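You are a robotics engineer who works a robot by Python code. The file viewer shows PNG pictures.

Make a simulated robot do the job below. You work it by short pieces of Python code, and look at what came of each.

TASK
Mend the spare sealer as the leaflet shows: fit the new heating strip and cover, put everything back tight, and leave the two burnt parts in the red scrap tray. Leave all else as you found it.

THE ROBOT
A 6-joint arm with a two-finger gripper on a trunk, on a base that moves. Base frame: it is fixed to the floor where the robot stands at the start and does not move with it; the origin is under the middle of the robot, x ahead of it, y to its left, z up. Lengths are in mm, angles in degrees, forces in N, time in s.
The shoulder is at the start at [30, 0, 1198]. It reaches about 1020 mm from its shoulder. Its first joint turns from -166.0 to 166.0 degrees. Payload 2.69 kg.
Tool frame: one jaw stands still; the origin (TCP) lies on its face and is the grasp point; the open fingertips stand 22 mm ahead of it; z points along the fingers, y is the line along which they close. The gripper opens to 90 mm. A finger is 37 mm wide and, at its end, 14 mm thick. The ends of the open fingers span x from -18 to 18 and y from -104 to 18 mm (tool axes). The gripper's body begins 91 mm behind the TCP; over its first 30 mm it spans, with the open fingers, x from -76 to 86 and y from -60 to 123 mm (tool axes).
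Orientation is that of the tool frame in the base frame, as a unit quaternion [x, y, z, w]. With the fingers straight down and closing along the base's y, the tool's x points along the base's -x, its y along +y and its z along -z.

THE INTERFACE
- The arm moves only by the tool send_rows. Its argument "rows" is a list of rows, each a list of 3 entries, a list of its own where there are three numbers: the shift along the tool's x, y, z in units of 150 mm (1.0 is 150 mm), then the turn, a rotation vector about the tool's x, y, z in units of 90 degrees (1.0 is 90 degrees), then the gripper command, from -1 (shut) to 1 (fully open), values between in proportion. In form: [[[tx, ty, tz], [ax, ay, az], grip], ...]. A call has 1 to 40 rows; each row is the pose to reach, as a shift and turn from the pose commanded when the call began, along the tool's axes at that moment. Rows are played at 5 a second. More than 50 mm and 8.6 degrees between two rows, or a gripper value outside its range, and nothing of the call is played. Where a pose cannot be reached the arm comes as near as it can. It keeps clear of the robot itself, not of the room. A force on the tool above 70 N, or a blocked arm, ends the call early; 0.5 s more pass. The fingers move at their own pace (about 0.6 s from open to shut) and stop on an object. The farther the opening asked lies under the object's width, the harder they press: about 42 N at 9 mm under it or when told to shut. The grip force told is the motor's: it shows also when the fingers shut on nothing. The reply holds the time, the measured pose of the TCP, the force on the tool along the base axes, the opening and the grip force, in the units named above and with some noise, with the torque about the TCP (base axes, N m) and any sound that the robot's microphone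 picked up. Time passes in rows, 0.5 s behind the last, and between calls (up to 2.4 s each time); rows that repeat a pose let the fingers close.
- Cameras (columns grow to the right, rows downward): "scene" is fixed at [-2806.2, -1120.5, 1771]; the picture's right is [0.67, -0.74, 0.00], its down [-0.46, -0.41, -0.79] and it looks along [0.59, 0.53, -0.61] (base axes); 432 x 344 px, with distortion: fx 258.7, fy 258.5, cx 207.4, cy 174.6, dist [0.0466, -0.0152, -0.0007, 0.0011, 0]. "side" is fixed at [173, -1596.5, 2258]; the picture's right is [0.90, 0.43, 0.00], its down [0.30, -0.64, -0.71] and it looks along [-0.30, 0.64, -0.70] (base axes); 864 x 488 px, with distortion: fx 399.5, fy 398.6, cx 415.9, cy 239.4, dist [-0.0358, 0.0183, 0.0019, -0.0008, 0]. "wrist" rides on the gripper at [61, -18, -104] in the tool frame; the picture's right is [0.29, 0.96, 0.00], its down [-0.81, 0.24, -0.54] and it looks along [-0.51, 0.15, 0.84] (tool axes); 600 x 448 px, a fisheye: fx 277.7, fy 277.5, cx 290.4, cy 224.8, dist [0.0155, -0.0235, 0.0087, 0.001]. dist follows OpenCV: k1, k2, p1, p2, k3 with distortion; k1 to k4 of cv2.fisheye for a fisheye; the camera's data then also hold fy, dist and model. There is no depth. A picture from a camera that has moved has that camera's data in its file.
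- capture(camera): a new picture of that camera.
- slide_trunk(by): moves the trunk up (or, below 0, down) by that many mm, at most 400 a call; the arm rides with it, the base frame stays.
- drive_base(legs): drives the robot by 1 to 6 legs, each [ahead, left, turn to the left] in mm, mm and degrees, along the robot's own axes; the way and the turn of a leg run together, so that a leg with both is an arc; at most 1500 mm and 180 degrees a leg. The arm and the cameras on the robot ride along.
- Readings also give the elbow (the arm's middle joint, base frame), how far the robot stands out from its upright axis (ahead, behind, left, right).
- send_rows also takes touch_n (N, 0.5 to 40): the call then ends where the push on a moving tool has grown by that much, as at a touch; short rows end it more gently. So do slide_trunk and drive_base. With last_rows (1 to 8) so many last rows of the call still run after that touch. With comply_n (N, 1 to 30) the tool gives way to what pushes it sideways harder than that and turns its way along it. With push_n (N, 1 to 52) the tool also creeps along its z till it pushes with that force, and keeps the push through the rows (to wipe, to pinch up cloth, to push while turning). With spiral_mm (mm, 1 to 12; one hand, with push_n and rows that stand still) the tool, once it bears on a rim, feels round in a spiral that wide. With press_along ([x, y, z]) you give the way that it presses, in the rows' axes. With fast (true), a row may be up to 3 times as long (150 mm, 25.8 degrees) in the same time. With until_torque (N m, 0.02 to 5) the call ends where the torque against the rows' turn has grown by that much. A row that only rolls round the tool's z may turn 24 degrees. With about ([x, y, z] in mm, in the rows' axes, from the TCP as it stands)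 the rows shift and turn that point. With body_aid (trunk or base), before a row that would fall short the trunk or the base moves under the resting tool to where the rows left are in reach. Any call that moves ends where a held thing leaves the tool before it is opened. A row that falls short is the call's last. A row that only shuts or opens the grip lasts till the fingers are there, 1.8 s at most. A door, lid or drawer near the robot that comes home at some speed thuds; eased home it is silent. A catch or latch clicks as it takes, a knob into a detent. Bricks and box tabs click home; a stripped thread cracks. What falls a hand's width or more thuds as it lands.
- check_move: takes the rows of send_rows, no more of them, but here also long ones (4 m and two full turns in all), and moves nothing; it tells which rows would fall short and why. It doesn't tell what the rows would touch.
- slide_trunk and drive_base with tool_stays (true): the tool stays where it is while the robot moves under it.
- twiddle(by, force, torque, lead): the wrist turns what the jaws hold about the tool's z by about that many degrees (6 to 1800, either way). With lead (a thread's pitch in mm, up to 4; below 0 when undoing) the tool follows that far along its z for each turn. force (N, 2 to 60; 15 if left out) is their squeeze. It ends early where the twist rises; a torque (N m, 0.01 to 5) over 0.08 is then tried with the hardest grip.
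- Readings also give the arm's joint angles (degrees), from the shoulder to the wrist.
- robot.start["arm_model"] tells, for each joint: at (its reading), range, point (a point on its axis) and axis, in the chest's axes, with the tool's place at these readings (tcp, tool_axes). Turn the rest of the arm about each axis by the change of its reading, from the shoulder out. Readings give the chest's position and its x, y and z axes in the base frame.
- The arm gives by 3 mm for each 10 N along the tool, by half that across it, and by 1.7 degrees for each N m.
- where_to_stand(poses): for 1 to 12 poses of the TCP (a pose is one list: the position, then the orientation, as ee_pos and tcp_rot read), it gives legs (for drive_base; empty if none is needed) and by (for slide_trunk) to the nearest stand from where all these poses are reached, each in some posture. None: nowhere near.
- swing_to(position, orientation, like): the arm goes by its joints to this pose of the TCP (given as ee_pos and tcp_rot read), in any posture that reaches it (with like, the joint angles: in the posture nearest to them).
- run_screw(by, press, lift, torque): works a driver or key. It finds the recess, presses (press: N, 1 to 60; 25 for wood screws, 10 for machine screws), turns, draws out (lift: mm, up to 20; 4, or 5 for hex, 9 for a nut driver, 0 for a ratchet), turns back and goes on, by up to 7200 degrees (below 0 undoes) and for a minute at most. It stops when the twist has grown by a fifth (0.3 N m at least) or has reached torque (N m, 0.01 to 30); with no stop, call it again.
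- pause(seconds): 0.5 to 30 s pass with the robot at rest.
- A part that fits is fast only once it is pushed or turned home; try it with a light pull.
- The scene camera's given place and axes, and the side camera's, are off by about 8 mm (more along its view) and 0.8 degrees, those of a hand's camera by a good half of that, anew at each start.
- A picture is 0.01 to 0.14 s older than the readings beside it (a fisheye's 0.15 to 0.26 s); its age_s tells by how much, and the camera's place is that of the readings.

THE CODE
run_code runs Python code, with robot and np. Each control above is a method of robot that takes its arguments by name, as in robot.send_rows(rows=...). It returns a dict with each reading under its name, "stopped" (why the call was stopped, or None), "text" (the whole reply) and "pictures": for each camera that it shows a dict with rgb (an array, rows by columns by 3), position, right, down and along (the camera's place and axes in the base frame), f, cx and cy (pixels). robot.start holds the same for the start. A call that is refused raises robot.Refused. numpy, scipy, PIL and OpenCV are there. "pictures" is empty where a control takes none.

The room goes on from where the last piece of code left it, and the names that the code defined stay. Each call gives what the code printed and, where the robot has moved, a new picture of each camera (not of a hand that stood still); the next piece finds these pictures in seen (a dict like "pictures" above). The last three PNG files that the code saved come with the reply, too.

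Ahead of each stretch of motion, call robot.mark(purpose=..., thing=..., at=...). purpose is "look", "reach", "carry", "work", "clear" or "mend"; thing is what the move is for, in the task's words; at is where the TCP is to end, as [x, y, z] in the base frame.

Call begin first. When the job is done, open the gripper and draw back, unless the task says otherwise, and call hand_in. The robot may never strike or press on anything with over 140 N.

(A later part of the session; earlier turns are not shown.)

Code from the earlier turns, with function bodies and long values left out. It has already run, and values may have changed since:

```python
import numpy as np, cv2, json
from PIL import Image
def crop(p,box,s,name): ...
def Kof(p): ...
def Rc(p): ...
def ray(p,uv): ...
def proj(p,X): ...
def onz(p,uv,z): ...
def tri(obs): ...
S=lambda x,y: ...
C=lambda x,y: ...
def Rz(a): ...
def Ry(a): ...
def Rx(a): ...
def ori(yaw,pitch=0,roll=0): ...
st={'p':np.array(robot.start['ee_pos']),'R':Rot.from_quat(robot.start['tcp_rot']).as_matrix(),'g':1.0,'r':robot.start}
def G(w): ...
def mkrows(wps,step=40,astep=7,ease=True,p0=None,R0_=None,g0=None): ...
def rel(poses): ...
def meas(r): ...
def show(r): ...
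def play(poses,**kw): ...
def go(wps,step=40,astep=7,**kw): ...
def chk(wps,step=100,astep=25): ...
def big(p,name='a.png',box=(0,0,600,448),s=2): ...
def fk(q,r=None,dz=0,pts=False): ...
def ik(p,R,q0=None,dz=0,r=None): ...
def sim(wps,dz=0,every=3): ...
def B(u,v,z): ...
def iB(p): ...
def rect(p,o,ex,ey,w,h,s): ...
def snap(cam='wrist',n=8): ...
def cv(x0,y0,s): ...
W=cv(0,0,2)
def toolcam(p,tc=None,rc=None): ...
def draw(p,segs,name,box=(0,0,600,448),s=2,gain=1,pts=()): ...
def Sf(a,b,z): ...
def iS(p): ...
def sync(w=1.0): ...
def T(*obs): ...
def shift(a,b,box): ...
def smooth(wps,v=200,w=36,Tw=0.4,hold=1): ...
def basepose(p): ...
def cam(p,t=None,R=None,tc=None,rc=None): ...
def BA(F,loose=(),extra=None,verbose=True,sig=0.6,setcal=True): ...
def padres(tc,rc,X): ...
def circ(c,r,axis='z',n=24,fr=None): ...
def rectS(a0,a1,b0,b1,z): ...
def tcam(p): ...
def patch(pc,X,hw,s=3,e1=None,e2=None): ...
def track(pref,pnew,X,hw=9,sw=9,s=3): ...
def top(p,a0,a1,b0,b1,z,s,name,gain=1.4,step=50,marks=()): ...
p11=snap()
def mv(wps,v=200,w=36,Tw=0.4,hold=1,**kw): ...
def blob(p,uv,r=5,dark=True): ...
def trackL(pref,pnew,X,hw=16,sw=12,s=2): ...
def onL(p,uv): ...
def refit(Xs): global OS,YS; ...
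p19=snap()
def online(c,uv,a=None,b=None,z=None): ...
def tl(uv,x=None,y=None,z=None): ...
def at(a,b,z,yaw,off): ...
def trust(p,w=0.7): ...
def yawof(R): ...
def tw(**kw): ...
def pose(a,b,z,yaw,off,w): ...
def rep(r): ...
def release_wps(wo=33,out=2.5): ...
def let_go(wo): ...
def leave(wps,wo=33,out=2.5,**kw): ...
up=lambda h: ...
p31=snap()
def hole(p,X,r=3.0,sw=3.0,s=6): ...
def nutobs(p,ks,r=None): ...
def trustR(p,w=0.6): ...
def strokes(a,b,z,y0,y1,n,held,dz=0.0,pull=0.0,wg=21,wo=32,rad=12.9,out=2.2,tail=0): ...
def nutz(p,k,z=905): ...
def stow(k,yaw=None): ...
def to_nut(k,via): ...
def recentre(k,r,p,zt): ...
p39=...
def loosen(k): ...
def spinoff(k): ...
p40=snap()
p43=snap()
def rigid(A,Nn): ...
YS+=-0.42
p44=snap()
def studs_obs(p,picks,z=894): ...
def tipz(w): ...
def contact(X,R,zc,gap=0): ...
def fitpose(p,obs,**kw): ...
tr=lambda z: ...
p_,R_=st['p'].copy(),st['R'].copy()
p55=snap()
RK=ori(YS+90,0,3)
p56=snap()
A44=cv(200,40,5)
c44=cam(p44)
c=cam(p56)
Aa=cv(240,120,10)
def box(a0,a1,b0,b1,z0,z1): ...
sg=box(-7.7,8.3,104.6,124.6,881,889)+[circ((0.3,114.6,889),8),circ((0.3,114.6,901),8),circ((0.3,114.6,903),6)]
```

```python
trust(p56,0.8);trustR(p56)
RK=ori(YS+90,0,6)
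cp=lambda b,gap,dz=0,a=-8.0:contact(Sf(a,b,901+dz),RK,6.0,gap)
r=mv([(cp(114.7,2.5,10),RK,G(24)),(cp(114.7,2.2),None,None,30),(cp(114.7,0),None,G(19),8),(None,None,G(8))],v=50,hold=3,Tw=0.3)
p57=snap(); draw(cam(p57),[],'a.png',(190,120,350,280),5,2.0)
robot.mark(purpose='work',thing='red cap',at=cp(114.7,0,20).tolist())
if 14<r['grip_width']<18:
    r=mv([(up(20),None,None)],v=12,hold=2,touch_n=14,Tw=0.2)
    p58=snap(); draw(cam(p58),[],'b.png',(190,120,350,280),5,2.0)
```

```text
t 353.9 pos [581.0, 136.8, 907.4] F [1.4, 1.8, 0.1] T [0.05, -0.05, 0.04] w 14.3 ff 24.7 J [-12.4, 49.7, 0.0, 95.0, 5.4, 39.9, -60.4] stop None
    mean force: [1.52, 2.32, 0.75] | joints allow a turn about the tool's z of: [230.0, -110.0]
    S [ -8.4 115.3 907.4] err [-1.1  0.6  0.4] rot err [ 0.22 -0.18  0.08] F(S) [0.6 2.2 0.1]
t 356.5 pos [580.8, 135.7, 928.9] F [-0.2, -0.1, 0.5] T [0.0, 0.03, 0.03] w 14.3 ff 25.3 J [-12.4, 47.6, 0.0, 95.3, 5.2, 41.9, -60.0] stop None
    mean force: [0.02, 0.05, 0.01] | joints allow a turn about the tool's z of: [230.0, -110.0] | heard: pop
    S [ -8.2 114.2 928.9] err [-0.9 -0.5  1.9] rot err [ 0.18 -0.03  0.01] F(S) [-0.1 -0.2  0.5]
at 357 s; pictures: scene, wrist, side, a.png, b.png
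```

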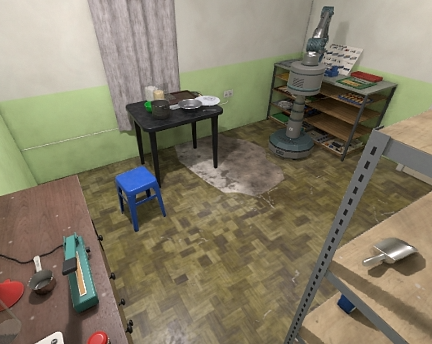

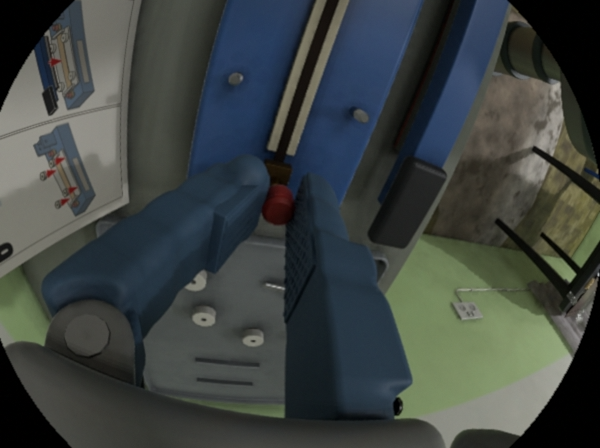

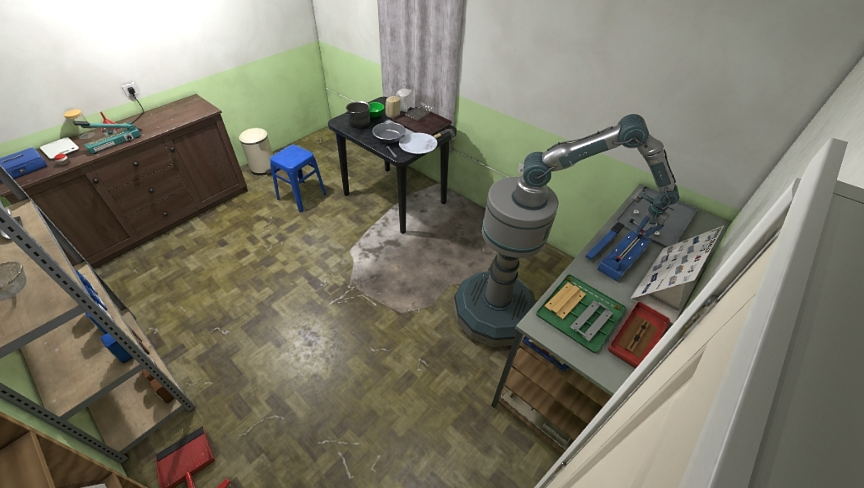

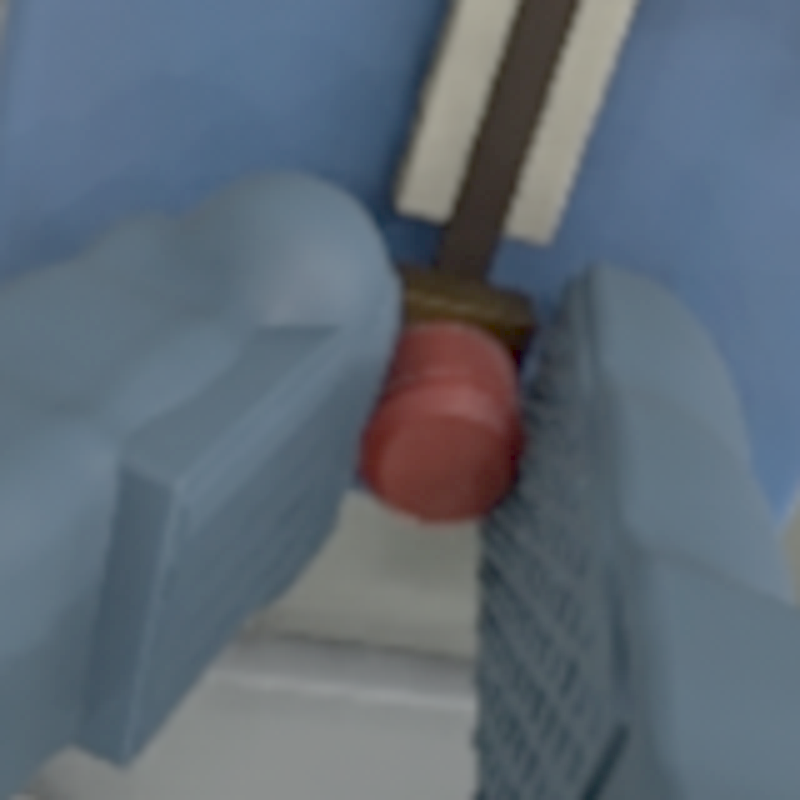

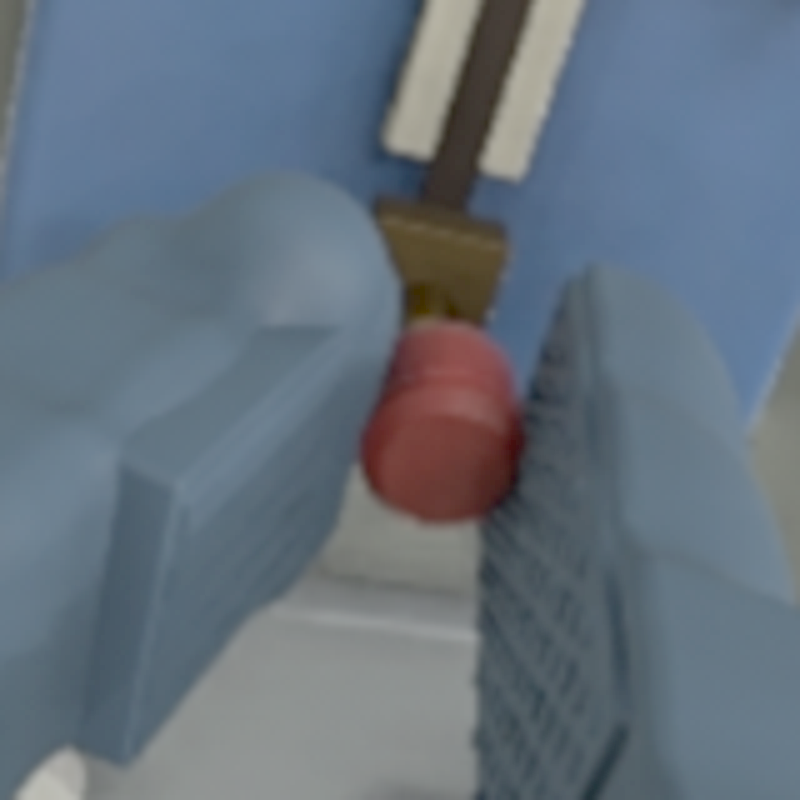

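```python
CP={'L':(-102,400),'R':(-72,302)}
def capdown(k):
    ta,tb=CP[k]; f=lambda z:contact(Sf(ta-8,tb,z),RK,6.0,0)
    robot.mark(purpose='carry',thing='red cap',at=f(840).tolist())
    cur=iS(st['p'])
    mv([(Sf(cur[0],cur[1]+15,max(cur[2]+5,950 if cur[1]<0 else 0)),None,None,120),(Sf(ta+25,tb-90,935),None,None),(f(880),None,None),(f(848),None,None,90)],v=230,hold=0)
    r=mv([(f(834),None,None)],v=9,touch_n=2.5,hold=1,Tw=0.2)
    p_,R_=st['p'].copy(),st['R'].copy()
    play([(p_+[0,0,0.3],R_,G(18)),(p_+[0,0,0.3],R_,G(23))])
    return r
r=capdown('L')
p59=snap(); draw(cam(p59),[],'a.png',(150,100,400,320),4,1.6)
```

```text
t 359.2 pos [591.6, 439.5, 854.5] F [0.3, 0.2, 0.4] T [0.03, 0.0, -0.01] w 14.3 ff 25.1 J [-36.3, 71.6, 0.0, 55.3, 6.2, 56.1, -35.7] stop None
    joints allow a turn about the tool's z of: [200.0, -130.0]
    S [-109.8  400.8  854.5] err [-0.5  0.8  0.5] rot err [ 0.18 -0.03  0.01] F(S) [0.2 0.3 0.4]
t 361.3 pos [590.9, 438.1, 846.8] F [0.5, -0.5, -0.1] T [0.01, 0.0, 0.0] w 14.3 ff 24.7 J [-36.3, 72.4, 0.0, 55.0, 6.2, 55.5, -35.8] stop stopped in row 8: the force on the tool changed by as much as was asked; the commanded pose now lies on the row's line, as far along as the tool got
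    joints allow a turn about the tool's z of: [200.0, -130.0] | stopped in row 8: the force on the tool changed by as much as was asked; the commanded pose now lies on the row's line, as far along as the tool got
    S [-110.   399.2  846.8] err [-0.6 -0.8  6.8] rot err [ 0.18 -0.03  0.01] F(S) [ 0.6 -0.3 -0.1]
t 362.5 pos [591.1, 439.5, 846.8] F [0.2, 0.3, 0.0] T [0.06, -0.02, 0.01] w 23.0 ff 0.0 J [-36.4, 72.6, 0.0, 54.6, 6.1, 56.0, -35.6] stop None
    joints allow a turn about the tool's z of: [200.0, -130.0]
at 363 s; pictures: scene, wrist, side, a.png
```

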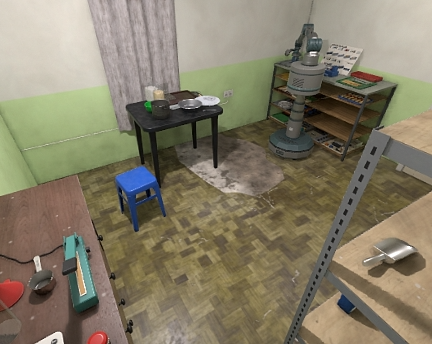

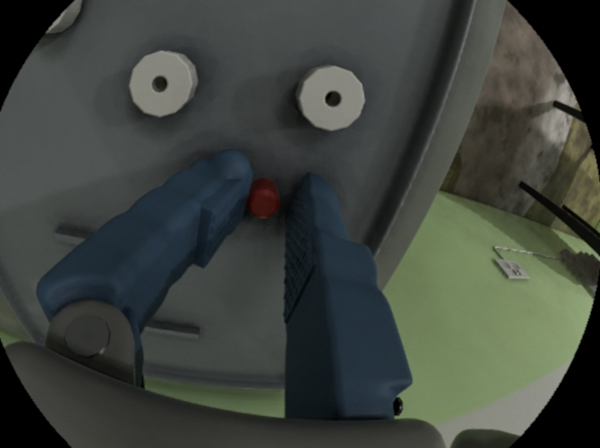

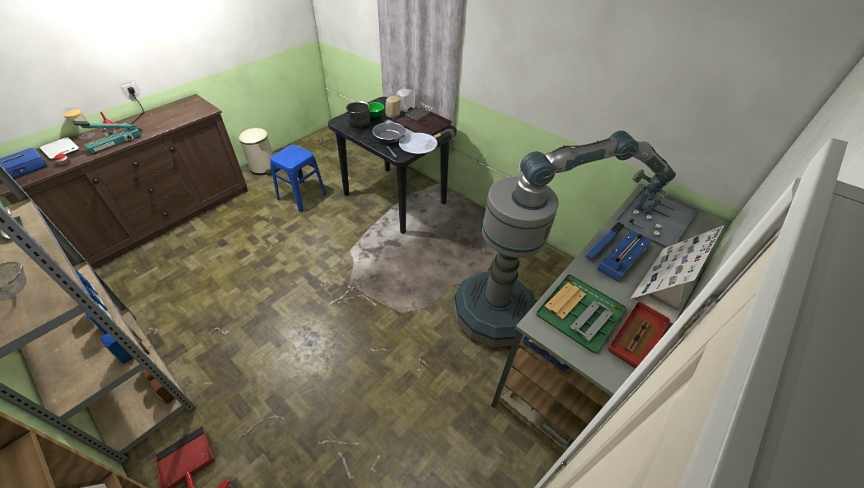

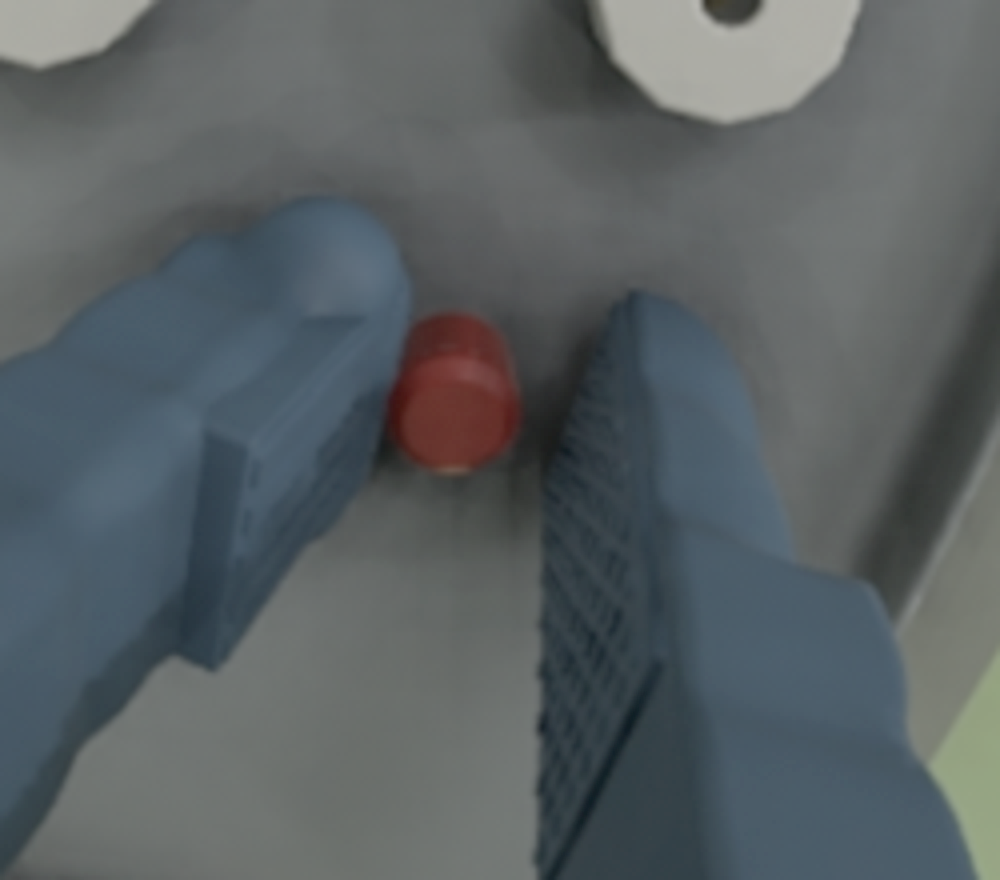

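```python
robot.mark(purpose='reach',thing='red cap',at=cp(-110,0).tolist())
play([(st['p']+[0,0,0.8],st['R'],G(28))])
r=mv([(up(35),None,None,80),(Sf(-70,290,945),None,G(24)),(cp(-108,2.8,48),None,None),(cp(-108,2.8,22),None,None,70)],v=230,hold=2)
p60=snap(); fitpose(p60,[]); draw(cam(p60),[circ((0.3,-115.3,901),8),circ((0.3,-115.3,903),6),rectS(-23.5,-16.5,-174,-132.5,930.5),rectS(16.5,23.5,-174,-132.5,930.5)],'a.png',(130,0,430,300),4,1.7)
```

```text
t 363.2 pos [591.9, 440.1, 848.0] F [0.3, -0.6, 0.5] T [-0.01, 0.01, 0.01] w 27.7 ff 0.0 J [-36.4, 72.7, 0.0, 54.4, 6.1, 56.2, -35.6] stop None
    joints allow a turn about the tool's z of: [200.0, -130.0]
t 368.1 pos [495.0, -69.6, 929.1] F [0.3, 0.6, -0.4] T [-0.01, 0.01, 0.01] w 24.2 ff 0.0 J [9.3, 39.5, 0.0, 114.1, 2.6, 32.1, -80.0] stop None
    mean force: [-0.07, 0.18, -0.1] | joints allow a turn about the tool's z of: [250.0, -90.0]
    S [ -12.6 -108.2  929.1] err [-2.4 -0.2 -0.2] rot err [ 0.18 -0.02 -0.08] F(S) [ 0.1  0.7 -0.4]
fit tcp [ -11.4 -109.5  928.7] d [ 0.6 -0.9 -0.1] [-0.01  0.   -0.05] res [] leaf 2 0.1
at 368 s; pictures: scene, wrist, side, a.png
```

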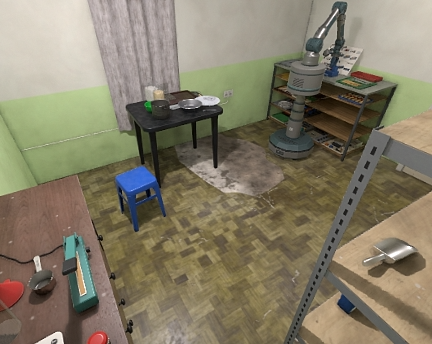

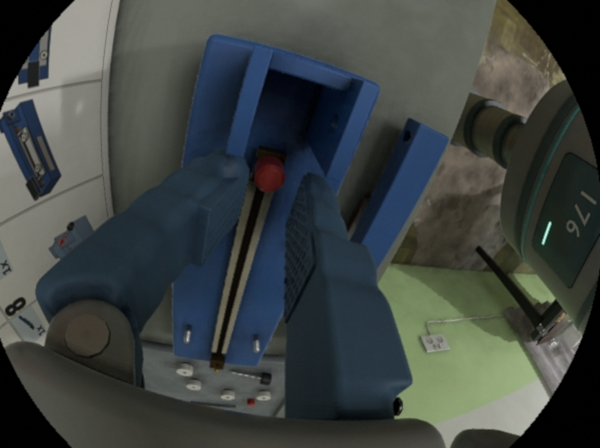

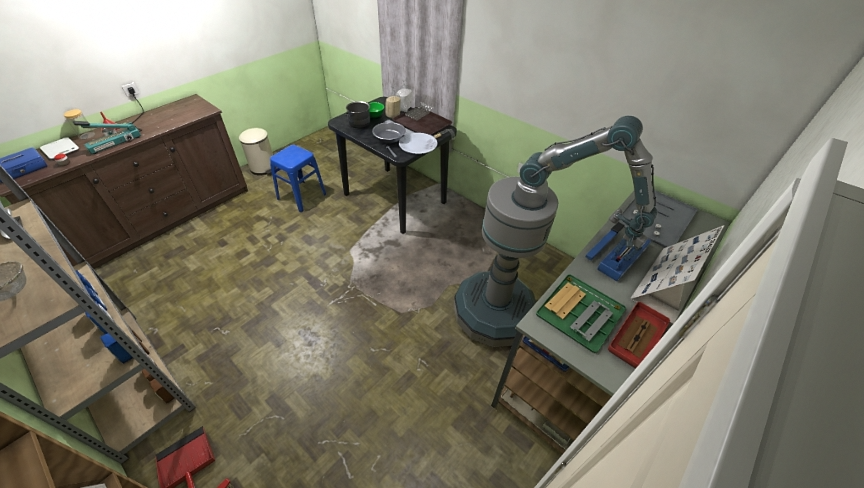

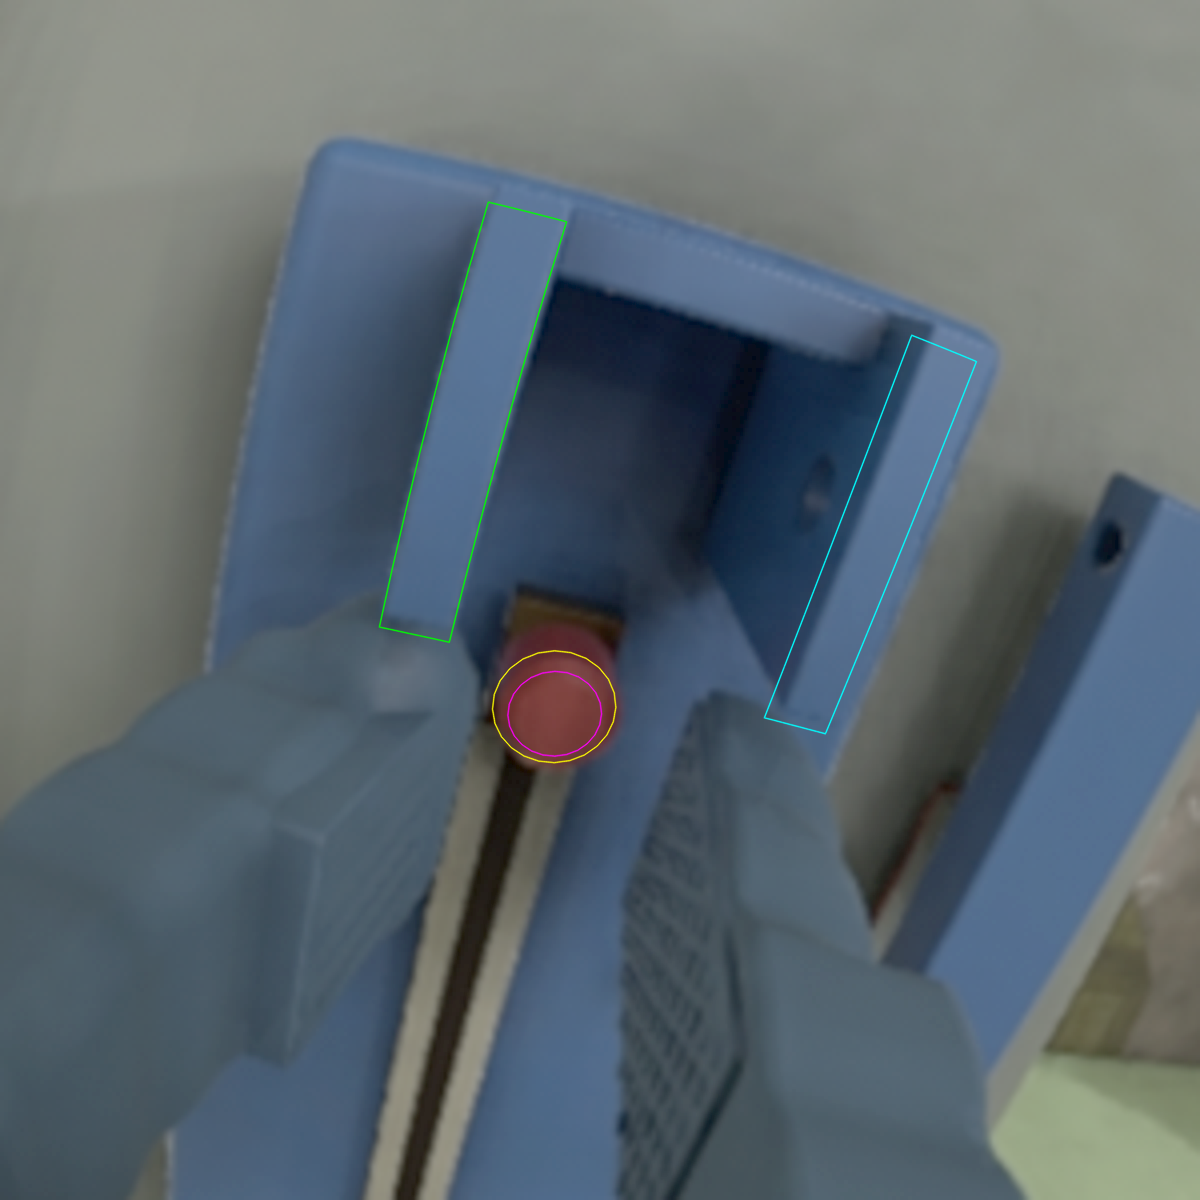

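```python
trust(p60,0.8);trustR(p60)
r=mv([(cp(-110,2.2,10),RK,G(23)),(cp(-110,2.2),None,None)],v=25,hold=0,Tw=0.2,touch_n=5)
if not r['stopped']:
    r=mv([(cp(-110,0.2),None,G(18),8),(None,None,G(8))],hold=2,Tw=0.2)
    robot.mark(purpose='work',thing='red cap',at=cp(-110,0,22).tolist())
    if 13<r['grip_width']<17: r=mv([(up(22),None,None)],v=16,hold=1,touch_n=14,Tw=0.2)
p61=snap(); draw(cam(p61),[],'a.png',(170,100,370,300),5,2.0)
```

```text
t 369.6 pos [496.7, -71.1, 906.0] F [-0.2, 0.2, 0.6] T [-0.03, -0.01, 0.0] w 23.1 ff 0.1 J [9.4, 42.6, 0.0, 113.1, 2.8, 30.3, -80.3] stop None
    joints allow a turn about the tool's z of: [250.0, -90.0]
    S [ -10.4 -109.   906. ] err [-0.9  1.  -1.2] rot err [ 0.12  0.3  -0.08] F(S) [-0.3  0.1  0.6]
t 371.2 pos [500.3, -71.9, 906.9] F [1.5, 1.2, -0.4] T [0.0, -0.04, 0.06] w 14.5 ff 29.5 J [9.4, 42.7, 0.0, 112.8, 2.6, 30.2, -80.1] stop None
    mean force: [2.59, 0.82, 0.6] | joints allow a turn about the tool's z of: [250.0, -90.0]
    S [  -6.8 -108.4  906.9] err [ 0.8  1.6 -0.1] rot err [-0.07  0.01  0.03] F(S) [ 1.   1.7 -0.4]
t 373.2 pos [499.4, -71.6, 927.5] F [-0.4, -0.2, 0.3] T [0.02, 0.01, 0.02] w 14.5 ff 25.5 J [9.4, 40.0, 0.0, 113.2, 2.4, 32.6, -79.9] stop None
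    joints allow a turn about the tool's z of: [250.0, -90.0] | heard: pop
    S [  -7.7 -108.5  927.5] err [-0.2  1.5 -1.5] rot err [-0.01  0.1   0.02] F(S) [-0.3 -0.3  0.3]
at 373 s; pictures: scene, wrist, side, a.png
```

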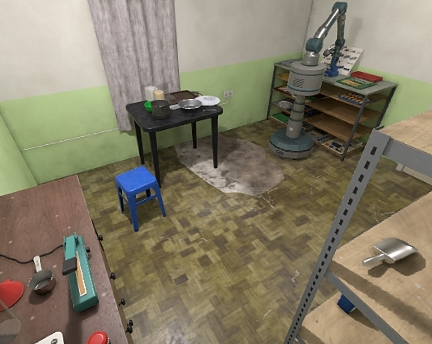

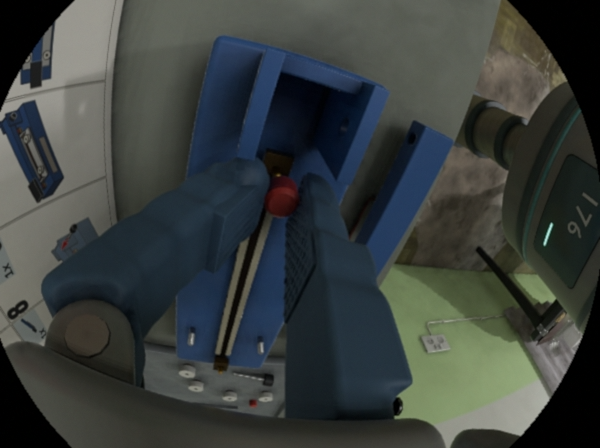

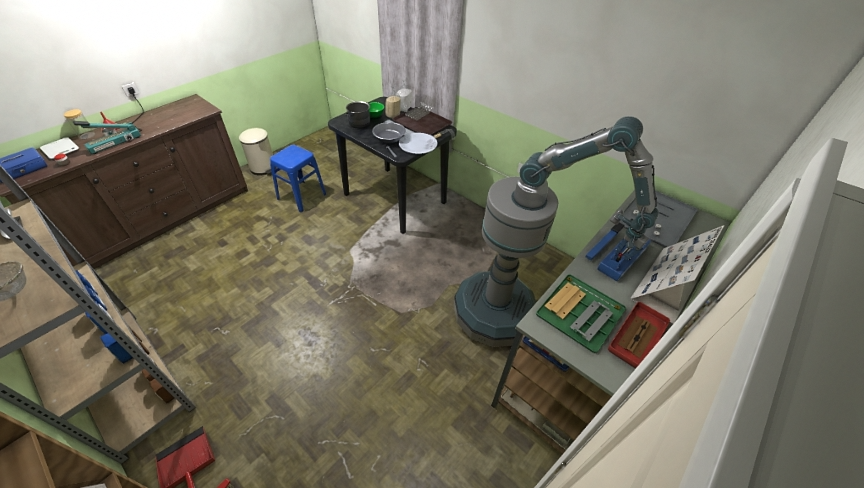

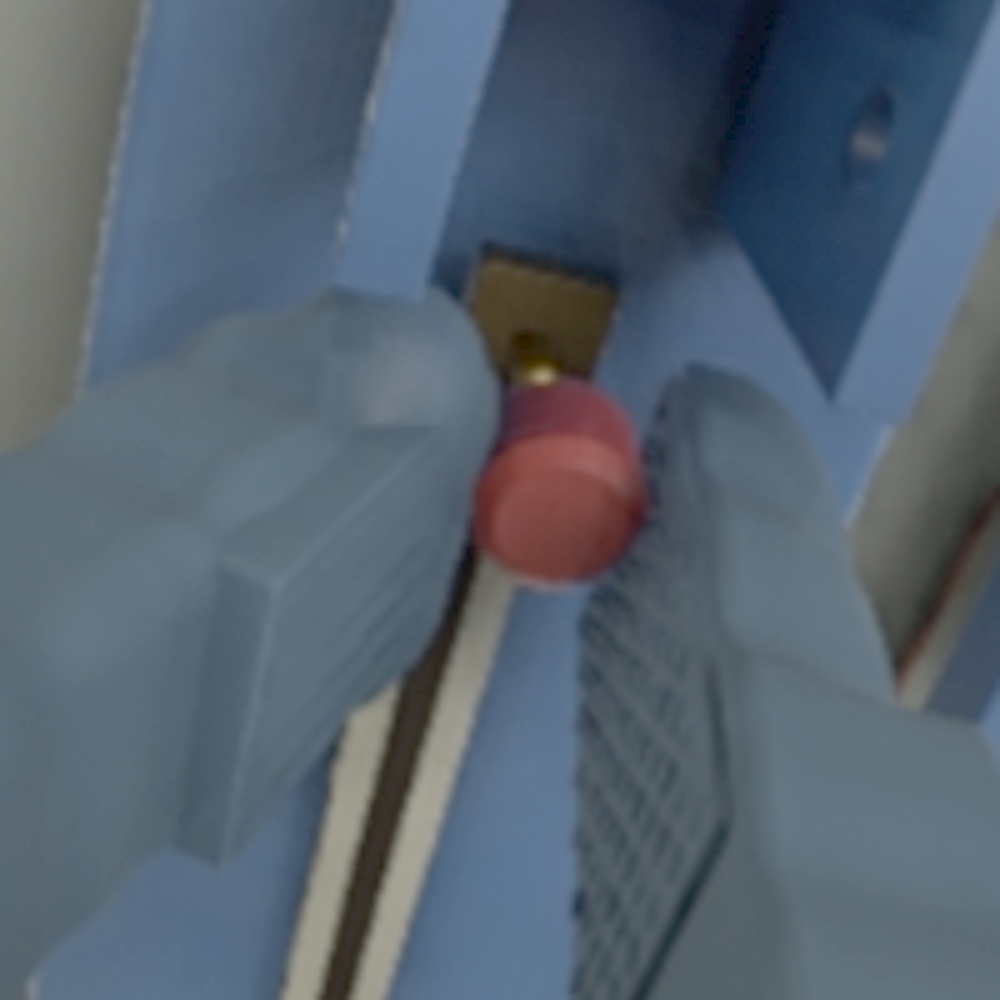

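```python
CP['R']=(-74,305)
def capdown(k):
    ta,tb=CP[k]; f=lambda z:contact(Sf(ta-8,tb,z),RK,6.0,0)
    robot.mark(purpose='carry',thing='red cap',at=f(840).tolist())
    cur=iS(st['p'])
    mv([(Sf(cur[0],cur[1]+15,950),None,None,120),(Sf(ta+25,tb-90,935),None,None),(f(880),None,None),(f(848),None,None,90)],v=230,hold=0)
    r=mv([(f(834),None,None)],v=9,touch_n=2.5,hold=1,Tw=0.2)
    p_,R_=st['p'].copy(),st['R'].copy()
    play([(p_+[0,0,0.2],R_,G(12.5)),(p_+[0,0,0.2],R_,G(17)),(p_+[0,0,0.4],R_,G(25))])
    return r
r=capdown('R')
p62=snap(); draw(cam(p62),[],'a.png',s=1.5,gain=1.6)
```

```text
t 376.5 pos [582.2, 341.7, 854.1] F [-0.5, 0.3, -0.2] T [-0.01, -0.01, 0.02] w 14.5 ff 25.7 J [-30.0, 63.4, 0.0, 74.5, 6.6, 45.9, -43.1] stop None
    joints allow a turn about the tool's z of: [210.0, -130.0]
    S [-82.6 306.3 854.1] err [-1.3  1.3  0.1] rot err [-0.01  0.1   0.02] F(S) [-0.6  0.1 -0.2]
t 378.4 pos [583.1, 343.1, 846.2] F [0.1, -0.7, -0.1] T [0.01, 0.0, -0.01] w 14.5 ff 25.3 J [-30.1, 64.3, 0.0, 73.9, 6.6, 45.6, -43.1] stop stopped in row 7: the force on the tool changed by as much as was asked; the commanded pose now lies on the row's line, as far along as the tool got
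    joints allow a turn about the tool's z of: [210.0, -130.0] | stopped in row 7: the force on the tool changed by as much as was asked; the commanded pose now lies on the row's line, as far along as the tool got
    S [-82.3 308.  846.2] err [-0.9  3.   6.2] rot err [-0.11  0.17 -0.07] F(S) [ 0.4 -0.6 -0.1]
t 380.1 pos [583.2, 340.4, 846.2] F [-0.3, 0.2, -0.5] T [0.04, -0.01, -0.01] w 24.7 ff 0.0 J [-30.0, 64.3, 0.0, 73.8, 6.5, 45.8, -43.1] stop None
    joints allow a turn about the tool's z of: [210.0, -130.0]
at 380 s; pictures: scene, wrist, side, a.png
```

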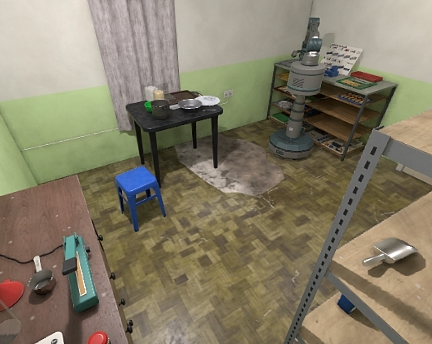

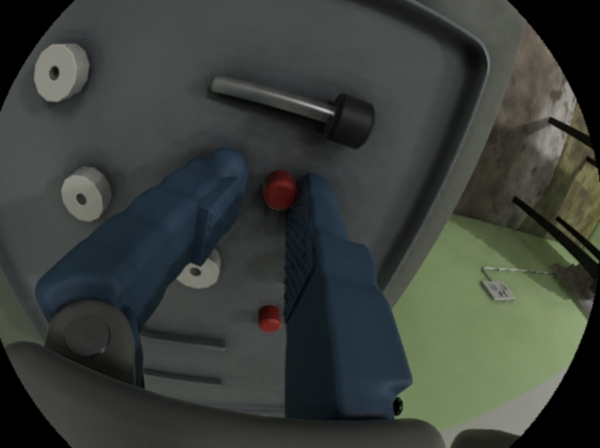

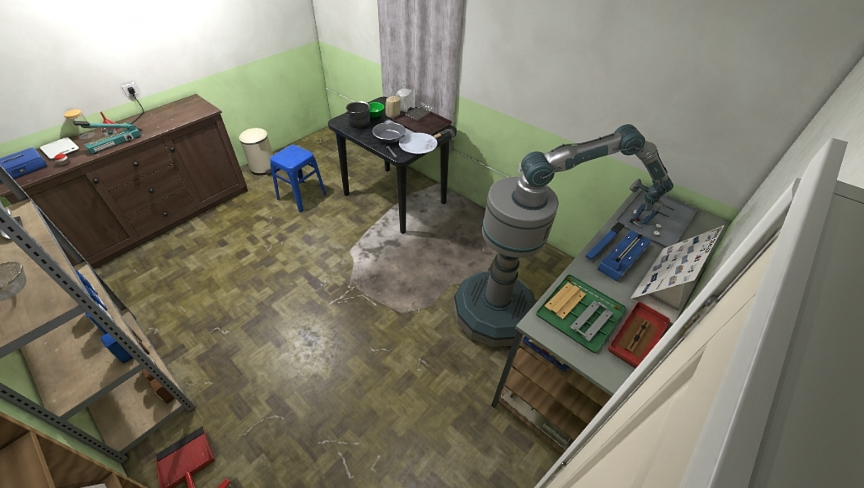

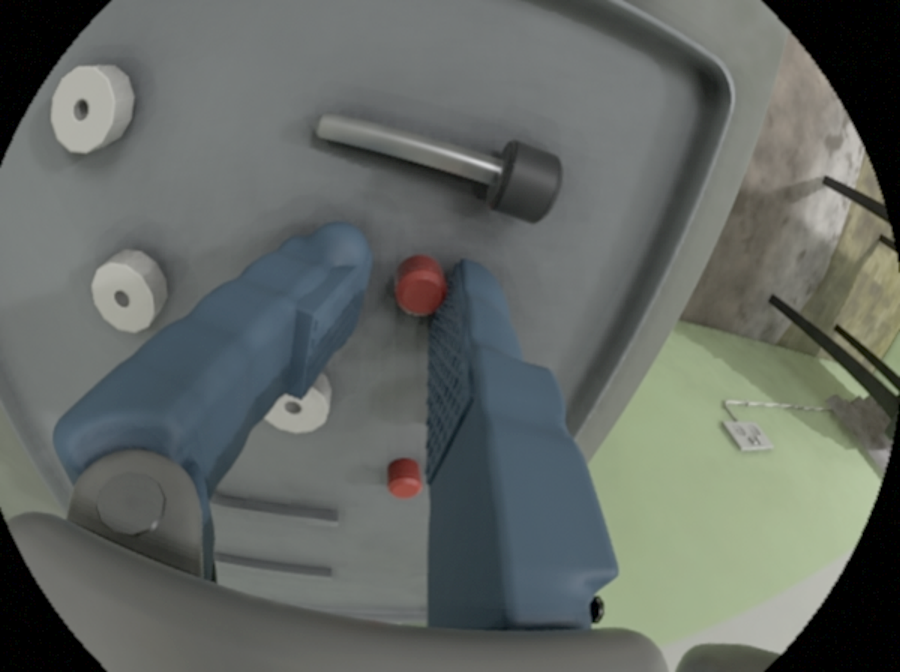

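```python
RL=ori(YS+90,0,11)
lp=lambda b,gap,dz=0,a=-8.0:contact(Sf(a,b,889+dz),RL,8.8,gap)
t=lp(-110,0);print(iS(t+RL@[0,2,22]),iS(t+RL@tipz(15)),iS(t+RL@tipz(21)))
robot.mark(purpose='reach',thing='burnt heating strip',at=lp(-110,0).tolist())
p_,R_=st['p'].copy(),st['R'].copy()
r=mv([(p_+R_[:,1]*2+[0,0,2],None,None,10),(p_+R_[:,1]*2+[0,0,35],None,None,80),(Sf(-55,220,945),None,G(22)),(lp(-108,2.5,55),RL,None),(lp(-109,2.5,22),None,None,70)],v=230,hold=2)
p63=snap(); fitpose(p63,[]); 
draw(cam(p63),box(-8,8,-125,-105,882,889)+[circ((0,-115,889),3)],'a.png',(190,100,350,260),6,2.0)
```

```text
[ -12.48 -110.    876.42] [  18.75 -110.    887.27] [  24.1  -110.    885.18]
t 384.8 pos [497.2, -71.0, 920.7] F [1.2, -0.6, 0.4] T [0.0, -0.01, 0.0] w 22.1 ff 0.0 J [9.8, 42.7, 0.0, 109.5, 3.9, 38.5, -81.5] stop None
    mean force: [0.25, -0.02, -0.15] | joints allow a turn about the tool's z of: [250.0, -90.0]
    S [ -10.  -108.7  920.7] err [-1.2  0.3  0.6] rot err [ 0.03  0.08 -0.07] F(S) [ 1.3 -0.1  0.4]
fit tcp [  -8.3 -109.6  920.7] d [ 1.2 -1.3 -0.1] [-0.02 -0.   -0.06] res [] leaf 1 0.19
at 385 s; pictures: scene, wrist, side, a.png
```

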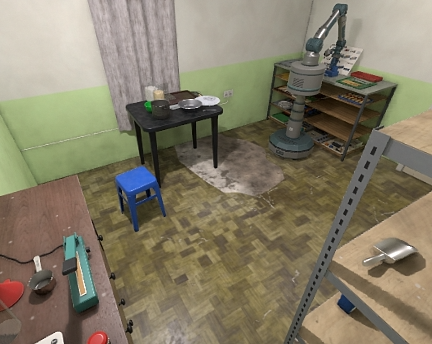

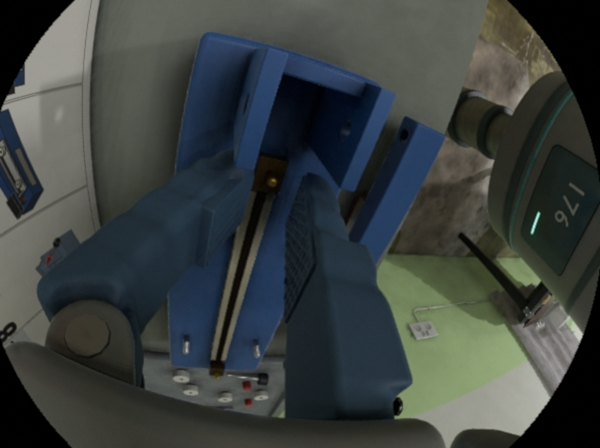

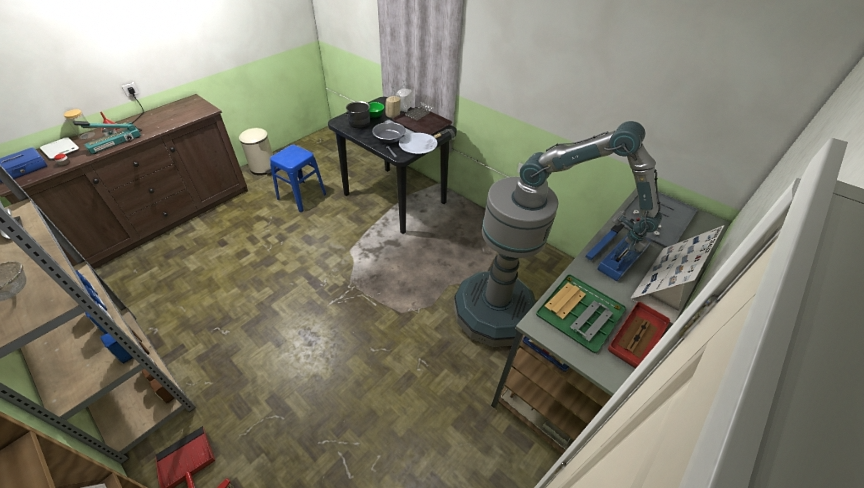

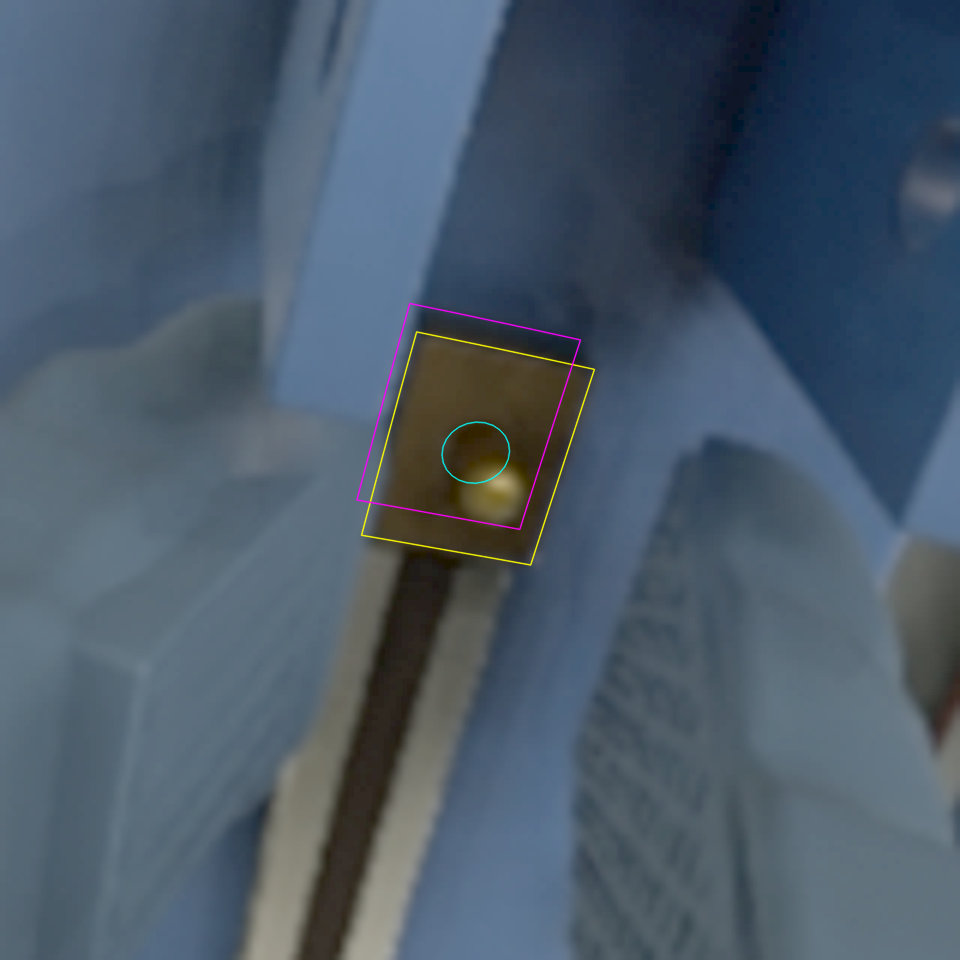

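```python
import inspect
print(st['p'], iS(st['p']), st['g'])
```

```text
[498.25 -71.72 920.12] [  -8.77 -109.    920.12] -0.5111111111111111
at 385 s; pictures: none, as the robot has not moved
```

```python
p=p63
draw(cam(p),box(-8,8,-125,-105,882,889)+[circ((0,-115,898),2.5),circ((0,115,898),2.5)]+box(-8,8,105,125,882,889),'a.png',s=2,gain=1.3)
s_=robot.capture(camera='side')['pictures']['side']; Image.fromarray(s_['rgb']).save('b.png')
print(iS(lp(-110,2)),iS(lp(-110,0)), RL.round(2))
```

```text
[  -8.28 -110.    898.02] [  -6.32 -110.    897.64] [[-0.37 -0.91 -0.18]
 [-0.93  0.36  0.07]
 [ 0.    0.19 -0.98]]
at 385 s; pictures: a.png, b.png
```

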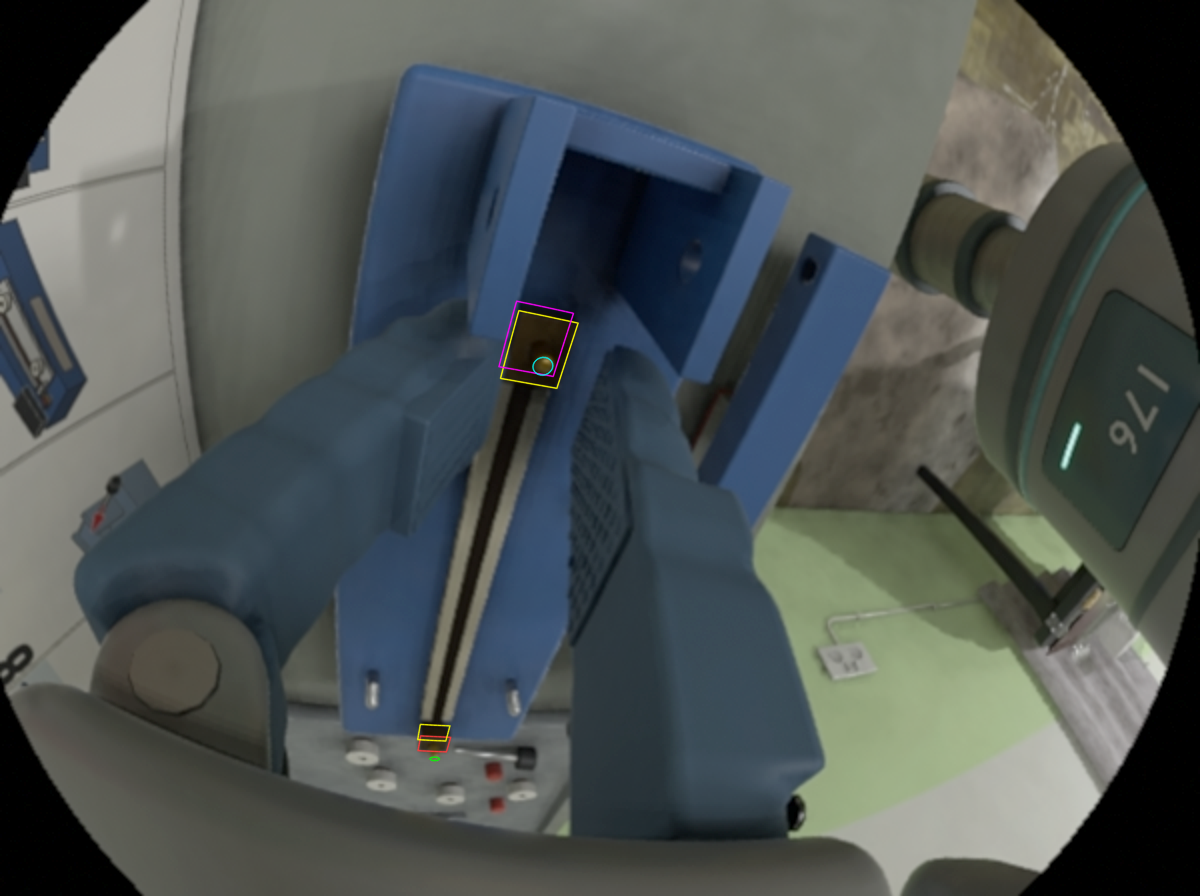

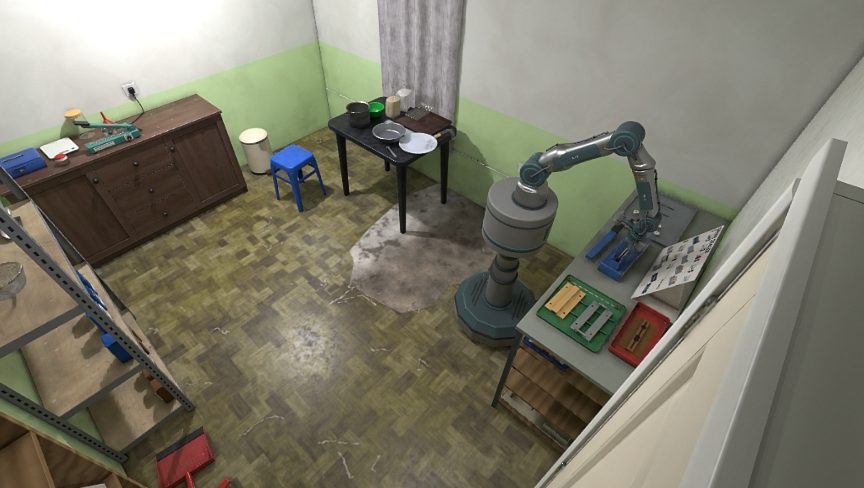

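```python
trust(p63,.8);trustR(p63)
robot.mark(purpose='reach',thing='burnt strip',at=lp(-110,2).tolist())
r=mv([(lp(-110,2,6),RL,G(22),50),(lp(-110,2,0),RL,G(22),12)],touch_n=3,hold=2,Tw=0.2)
p64=snap(); fitpose(p64,[])
draw(cam(p64),box(-8,8,-125,-105,882,889)+[circ((0,-115,898),2.5)],'a.png',box=(150,100,400,330),s=4,gain=1.3)
```

```text
t 386.8 pos [498.8, -71.8, 897.7] F [0.9, 0.4, 0.0] T [-0.01, -0.01, 0.02] w 22.1 ff 0.1 J [9.8, 45.4, 0.0, 109.1, 3.6, 36.0, -81.3] stop None
    mean force: [-0.09, -0.14, 0.02] | joints allow a turn about the tool's z of: [250.0, -90.0]
    S [  -8.2 -108.9  897.7] err [ 0.1  1.1 -0.3] rot err [-0.09 -0.11  0.04] F(S) [0.7 0.7 0. ]
fit tcp [  -7.  -109.2  897.9] d [ 0.5 -0.3  0.1] [-0.   -0.01 -0.03] res [] leaf 1 0.08
at 387 s; pictures: scene, wrist, side, a.png
```

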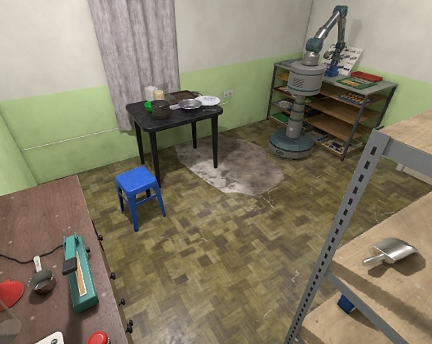

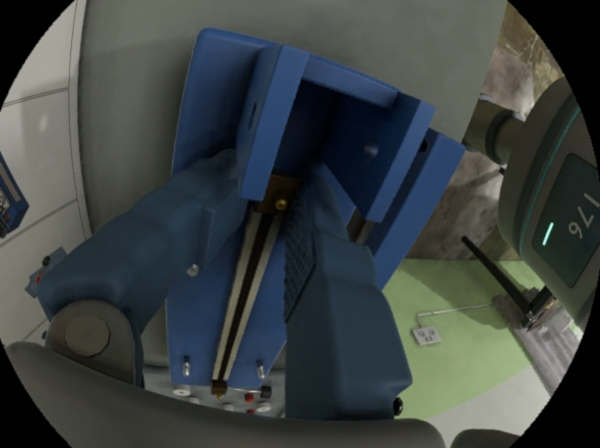

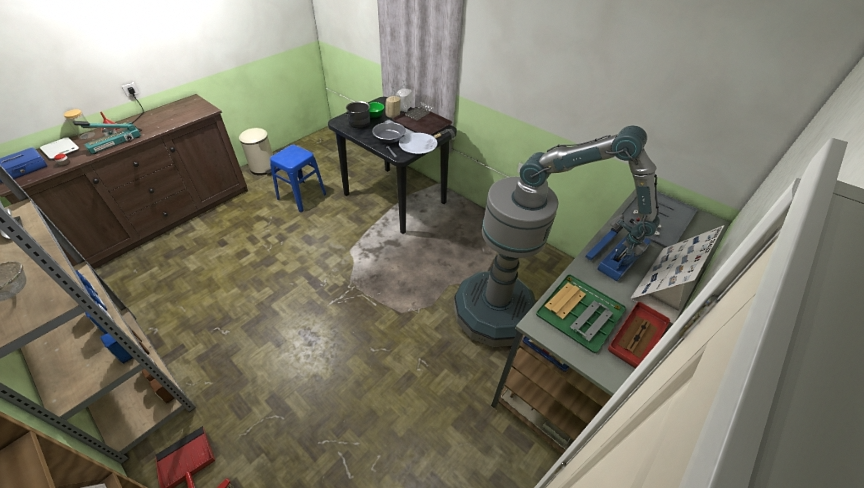

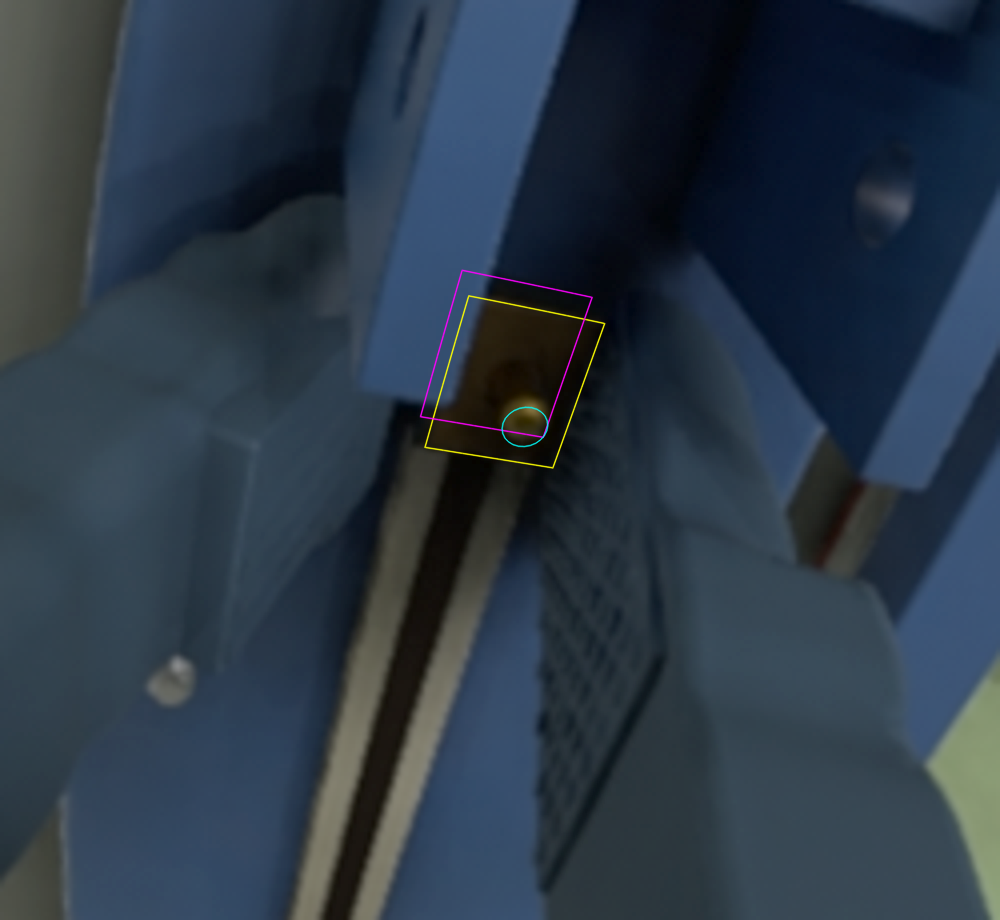

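```python
for w_,P in [(22,lp(-110,2,0)),(14,lp(-110,0,-1.2))]:
    c=P+RL@tipz(w_); print(w_,tipz(w_).round(1),iS(c).round(1),'fixed tip',iS(P+RL@np.array([0,0,22])).round(1),iS(P+RL@np.array([0,8,22])).round(1))
```

```text
22 [  0.  -33.2   6.6] [  23.  -110.   885.3] fixed tip [ -12.5 -110.   876.4] [ -20.3 -110.   878. ]
14 [  0.  -25.6   5.2] [  17.9 -110.   886.5] fixed tip [ -10.5 -110.   874.8] [ -18.4 -110.   876.4]
at 387 s; pictures: none, as the robot has not moved
```

```python
robot.mark(purpose='reach',thing='burnt strip',at=lp(-110,0,-0.3).tolist())
r=play([(lp(-110,0.8,0),RL,G(18)),(lp(-110,0,-0.3),RL,G(13)),(lp(-110,0,-0.3),RL,G(7)),(lp(-110,0,-0.3),RL,G(7)),(lp(-110,0,-0.3),RL,G(7))])
p65=snap(); fitpose(p65,[])
draw(cam(p65),box(-8,8,-125,-105,882,889)+[circ((0,-115,898),2.5)],'a.png',box=(150,100,400,420),s=3,gain=1.3)
```

```text
t 388.2 pos [499.9, -72.7, 898.8] F [0.4, 0.2, 0.6] T [-0.06, 0.05, -0.01] w 14.8 ff 40.0 J [9.8, 45.7, 0.0, 108.5, 3.7, 36.4, -81.4] stop None
    mean force: [-0.01, 0.3, 0.27] | joints allow a turn about the tool's z of: [250.0, -90.0]
fit tcp [  -5.4 -110.   897.6] d [ 0.3 -0.7 -0.6] [-0.01  0.03 -0.04] res [] leaf 1 0.1
at 388 s; pictures: scene, wrist, side, a.png
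```

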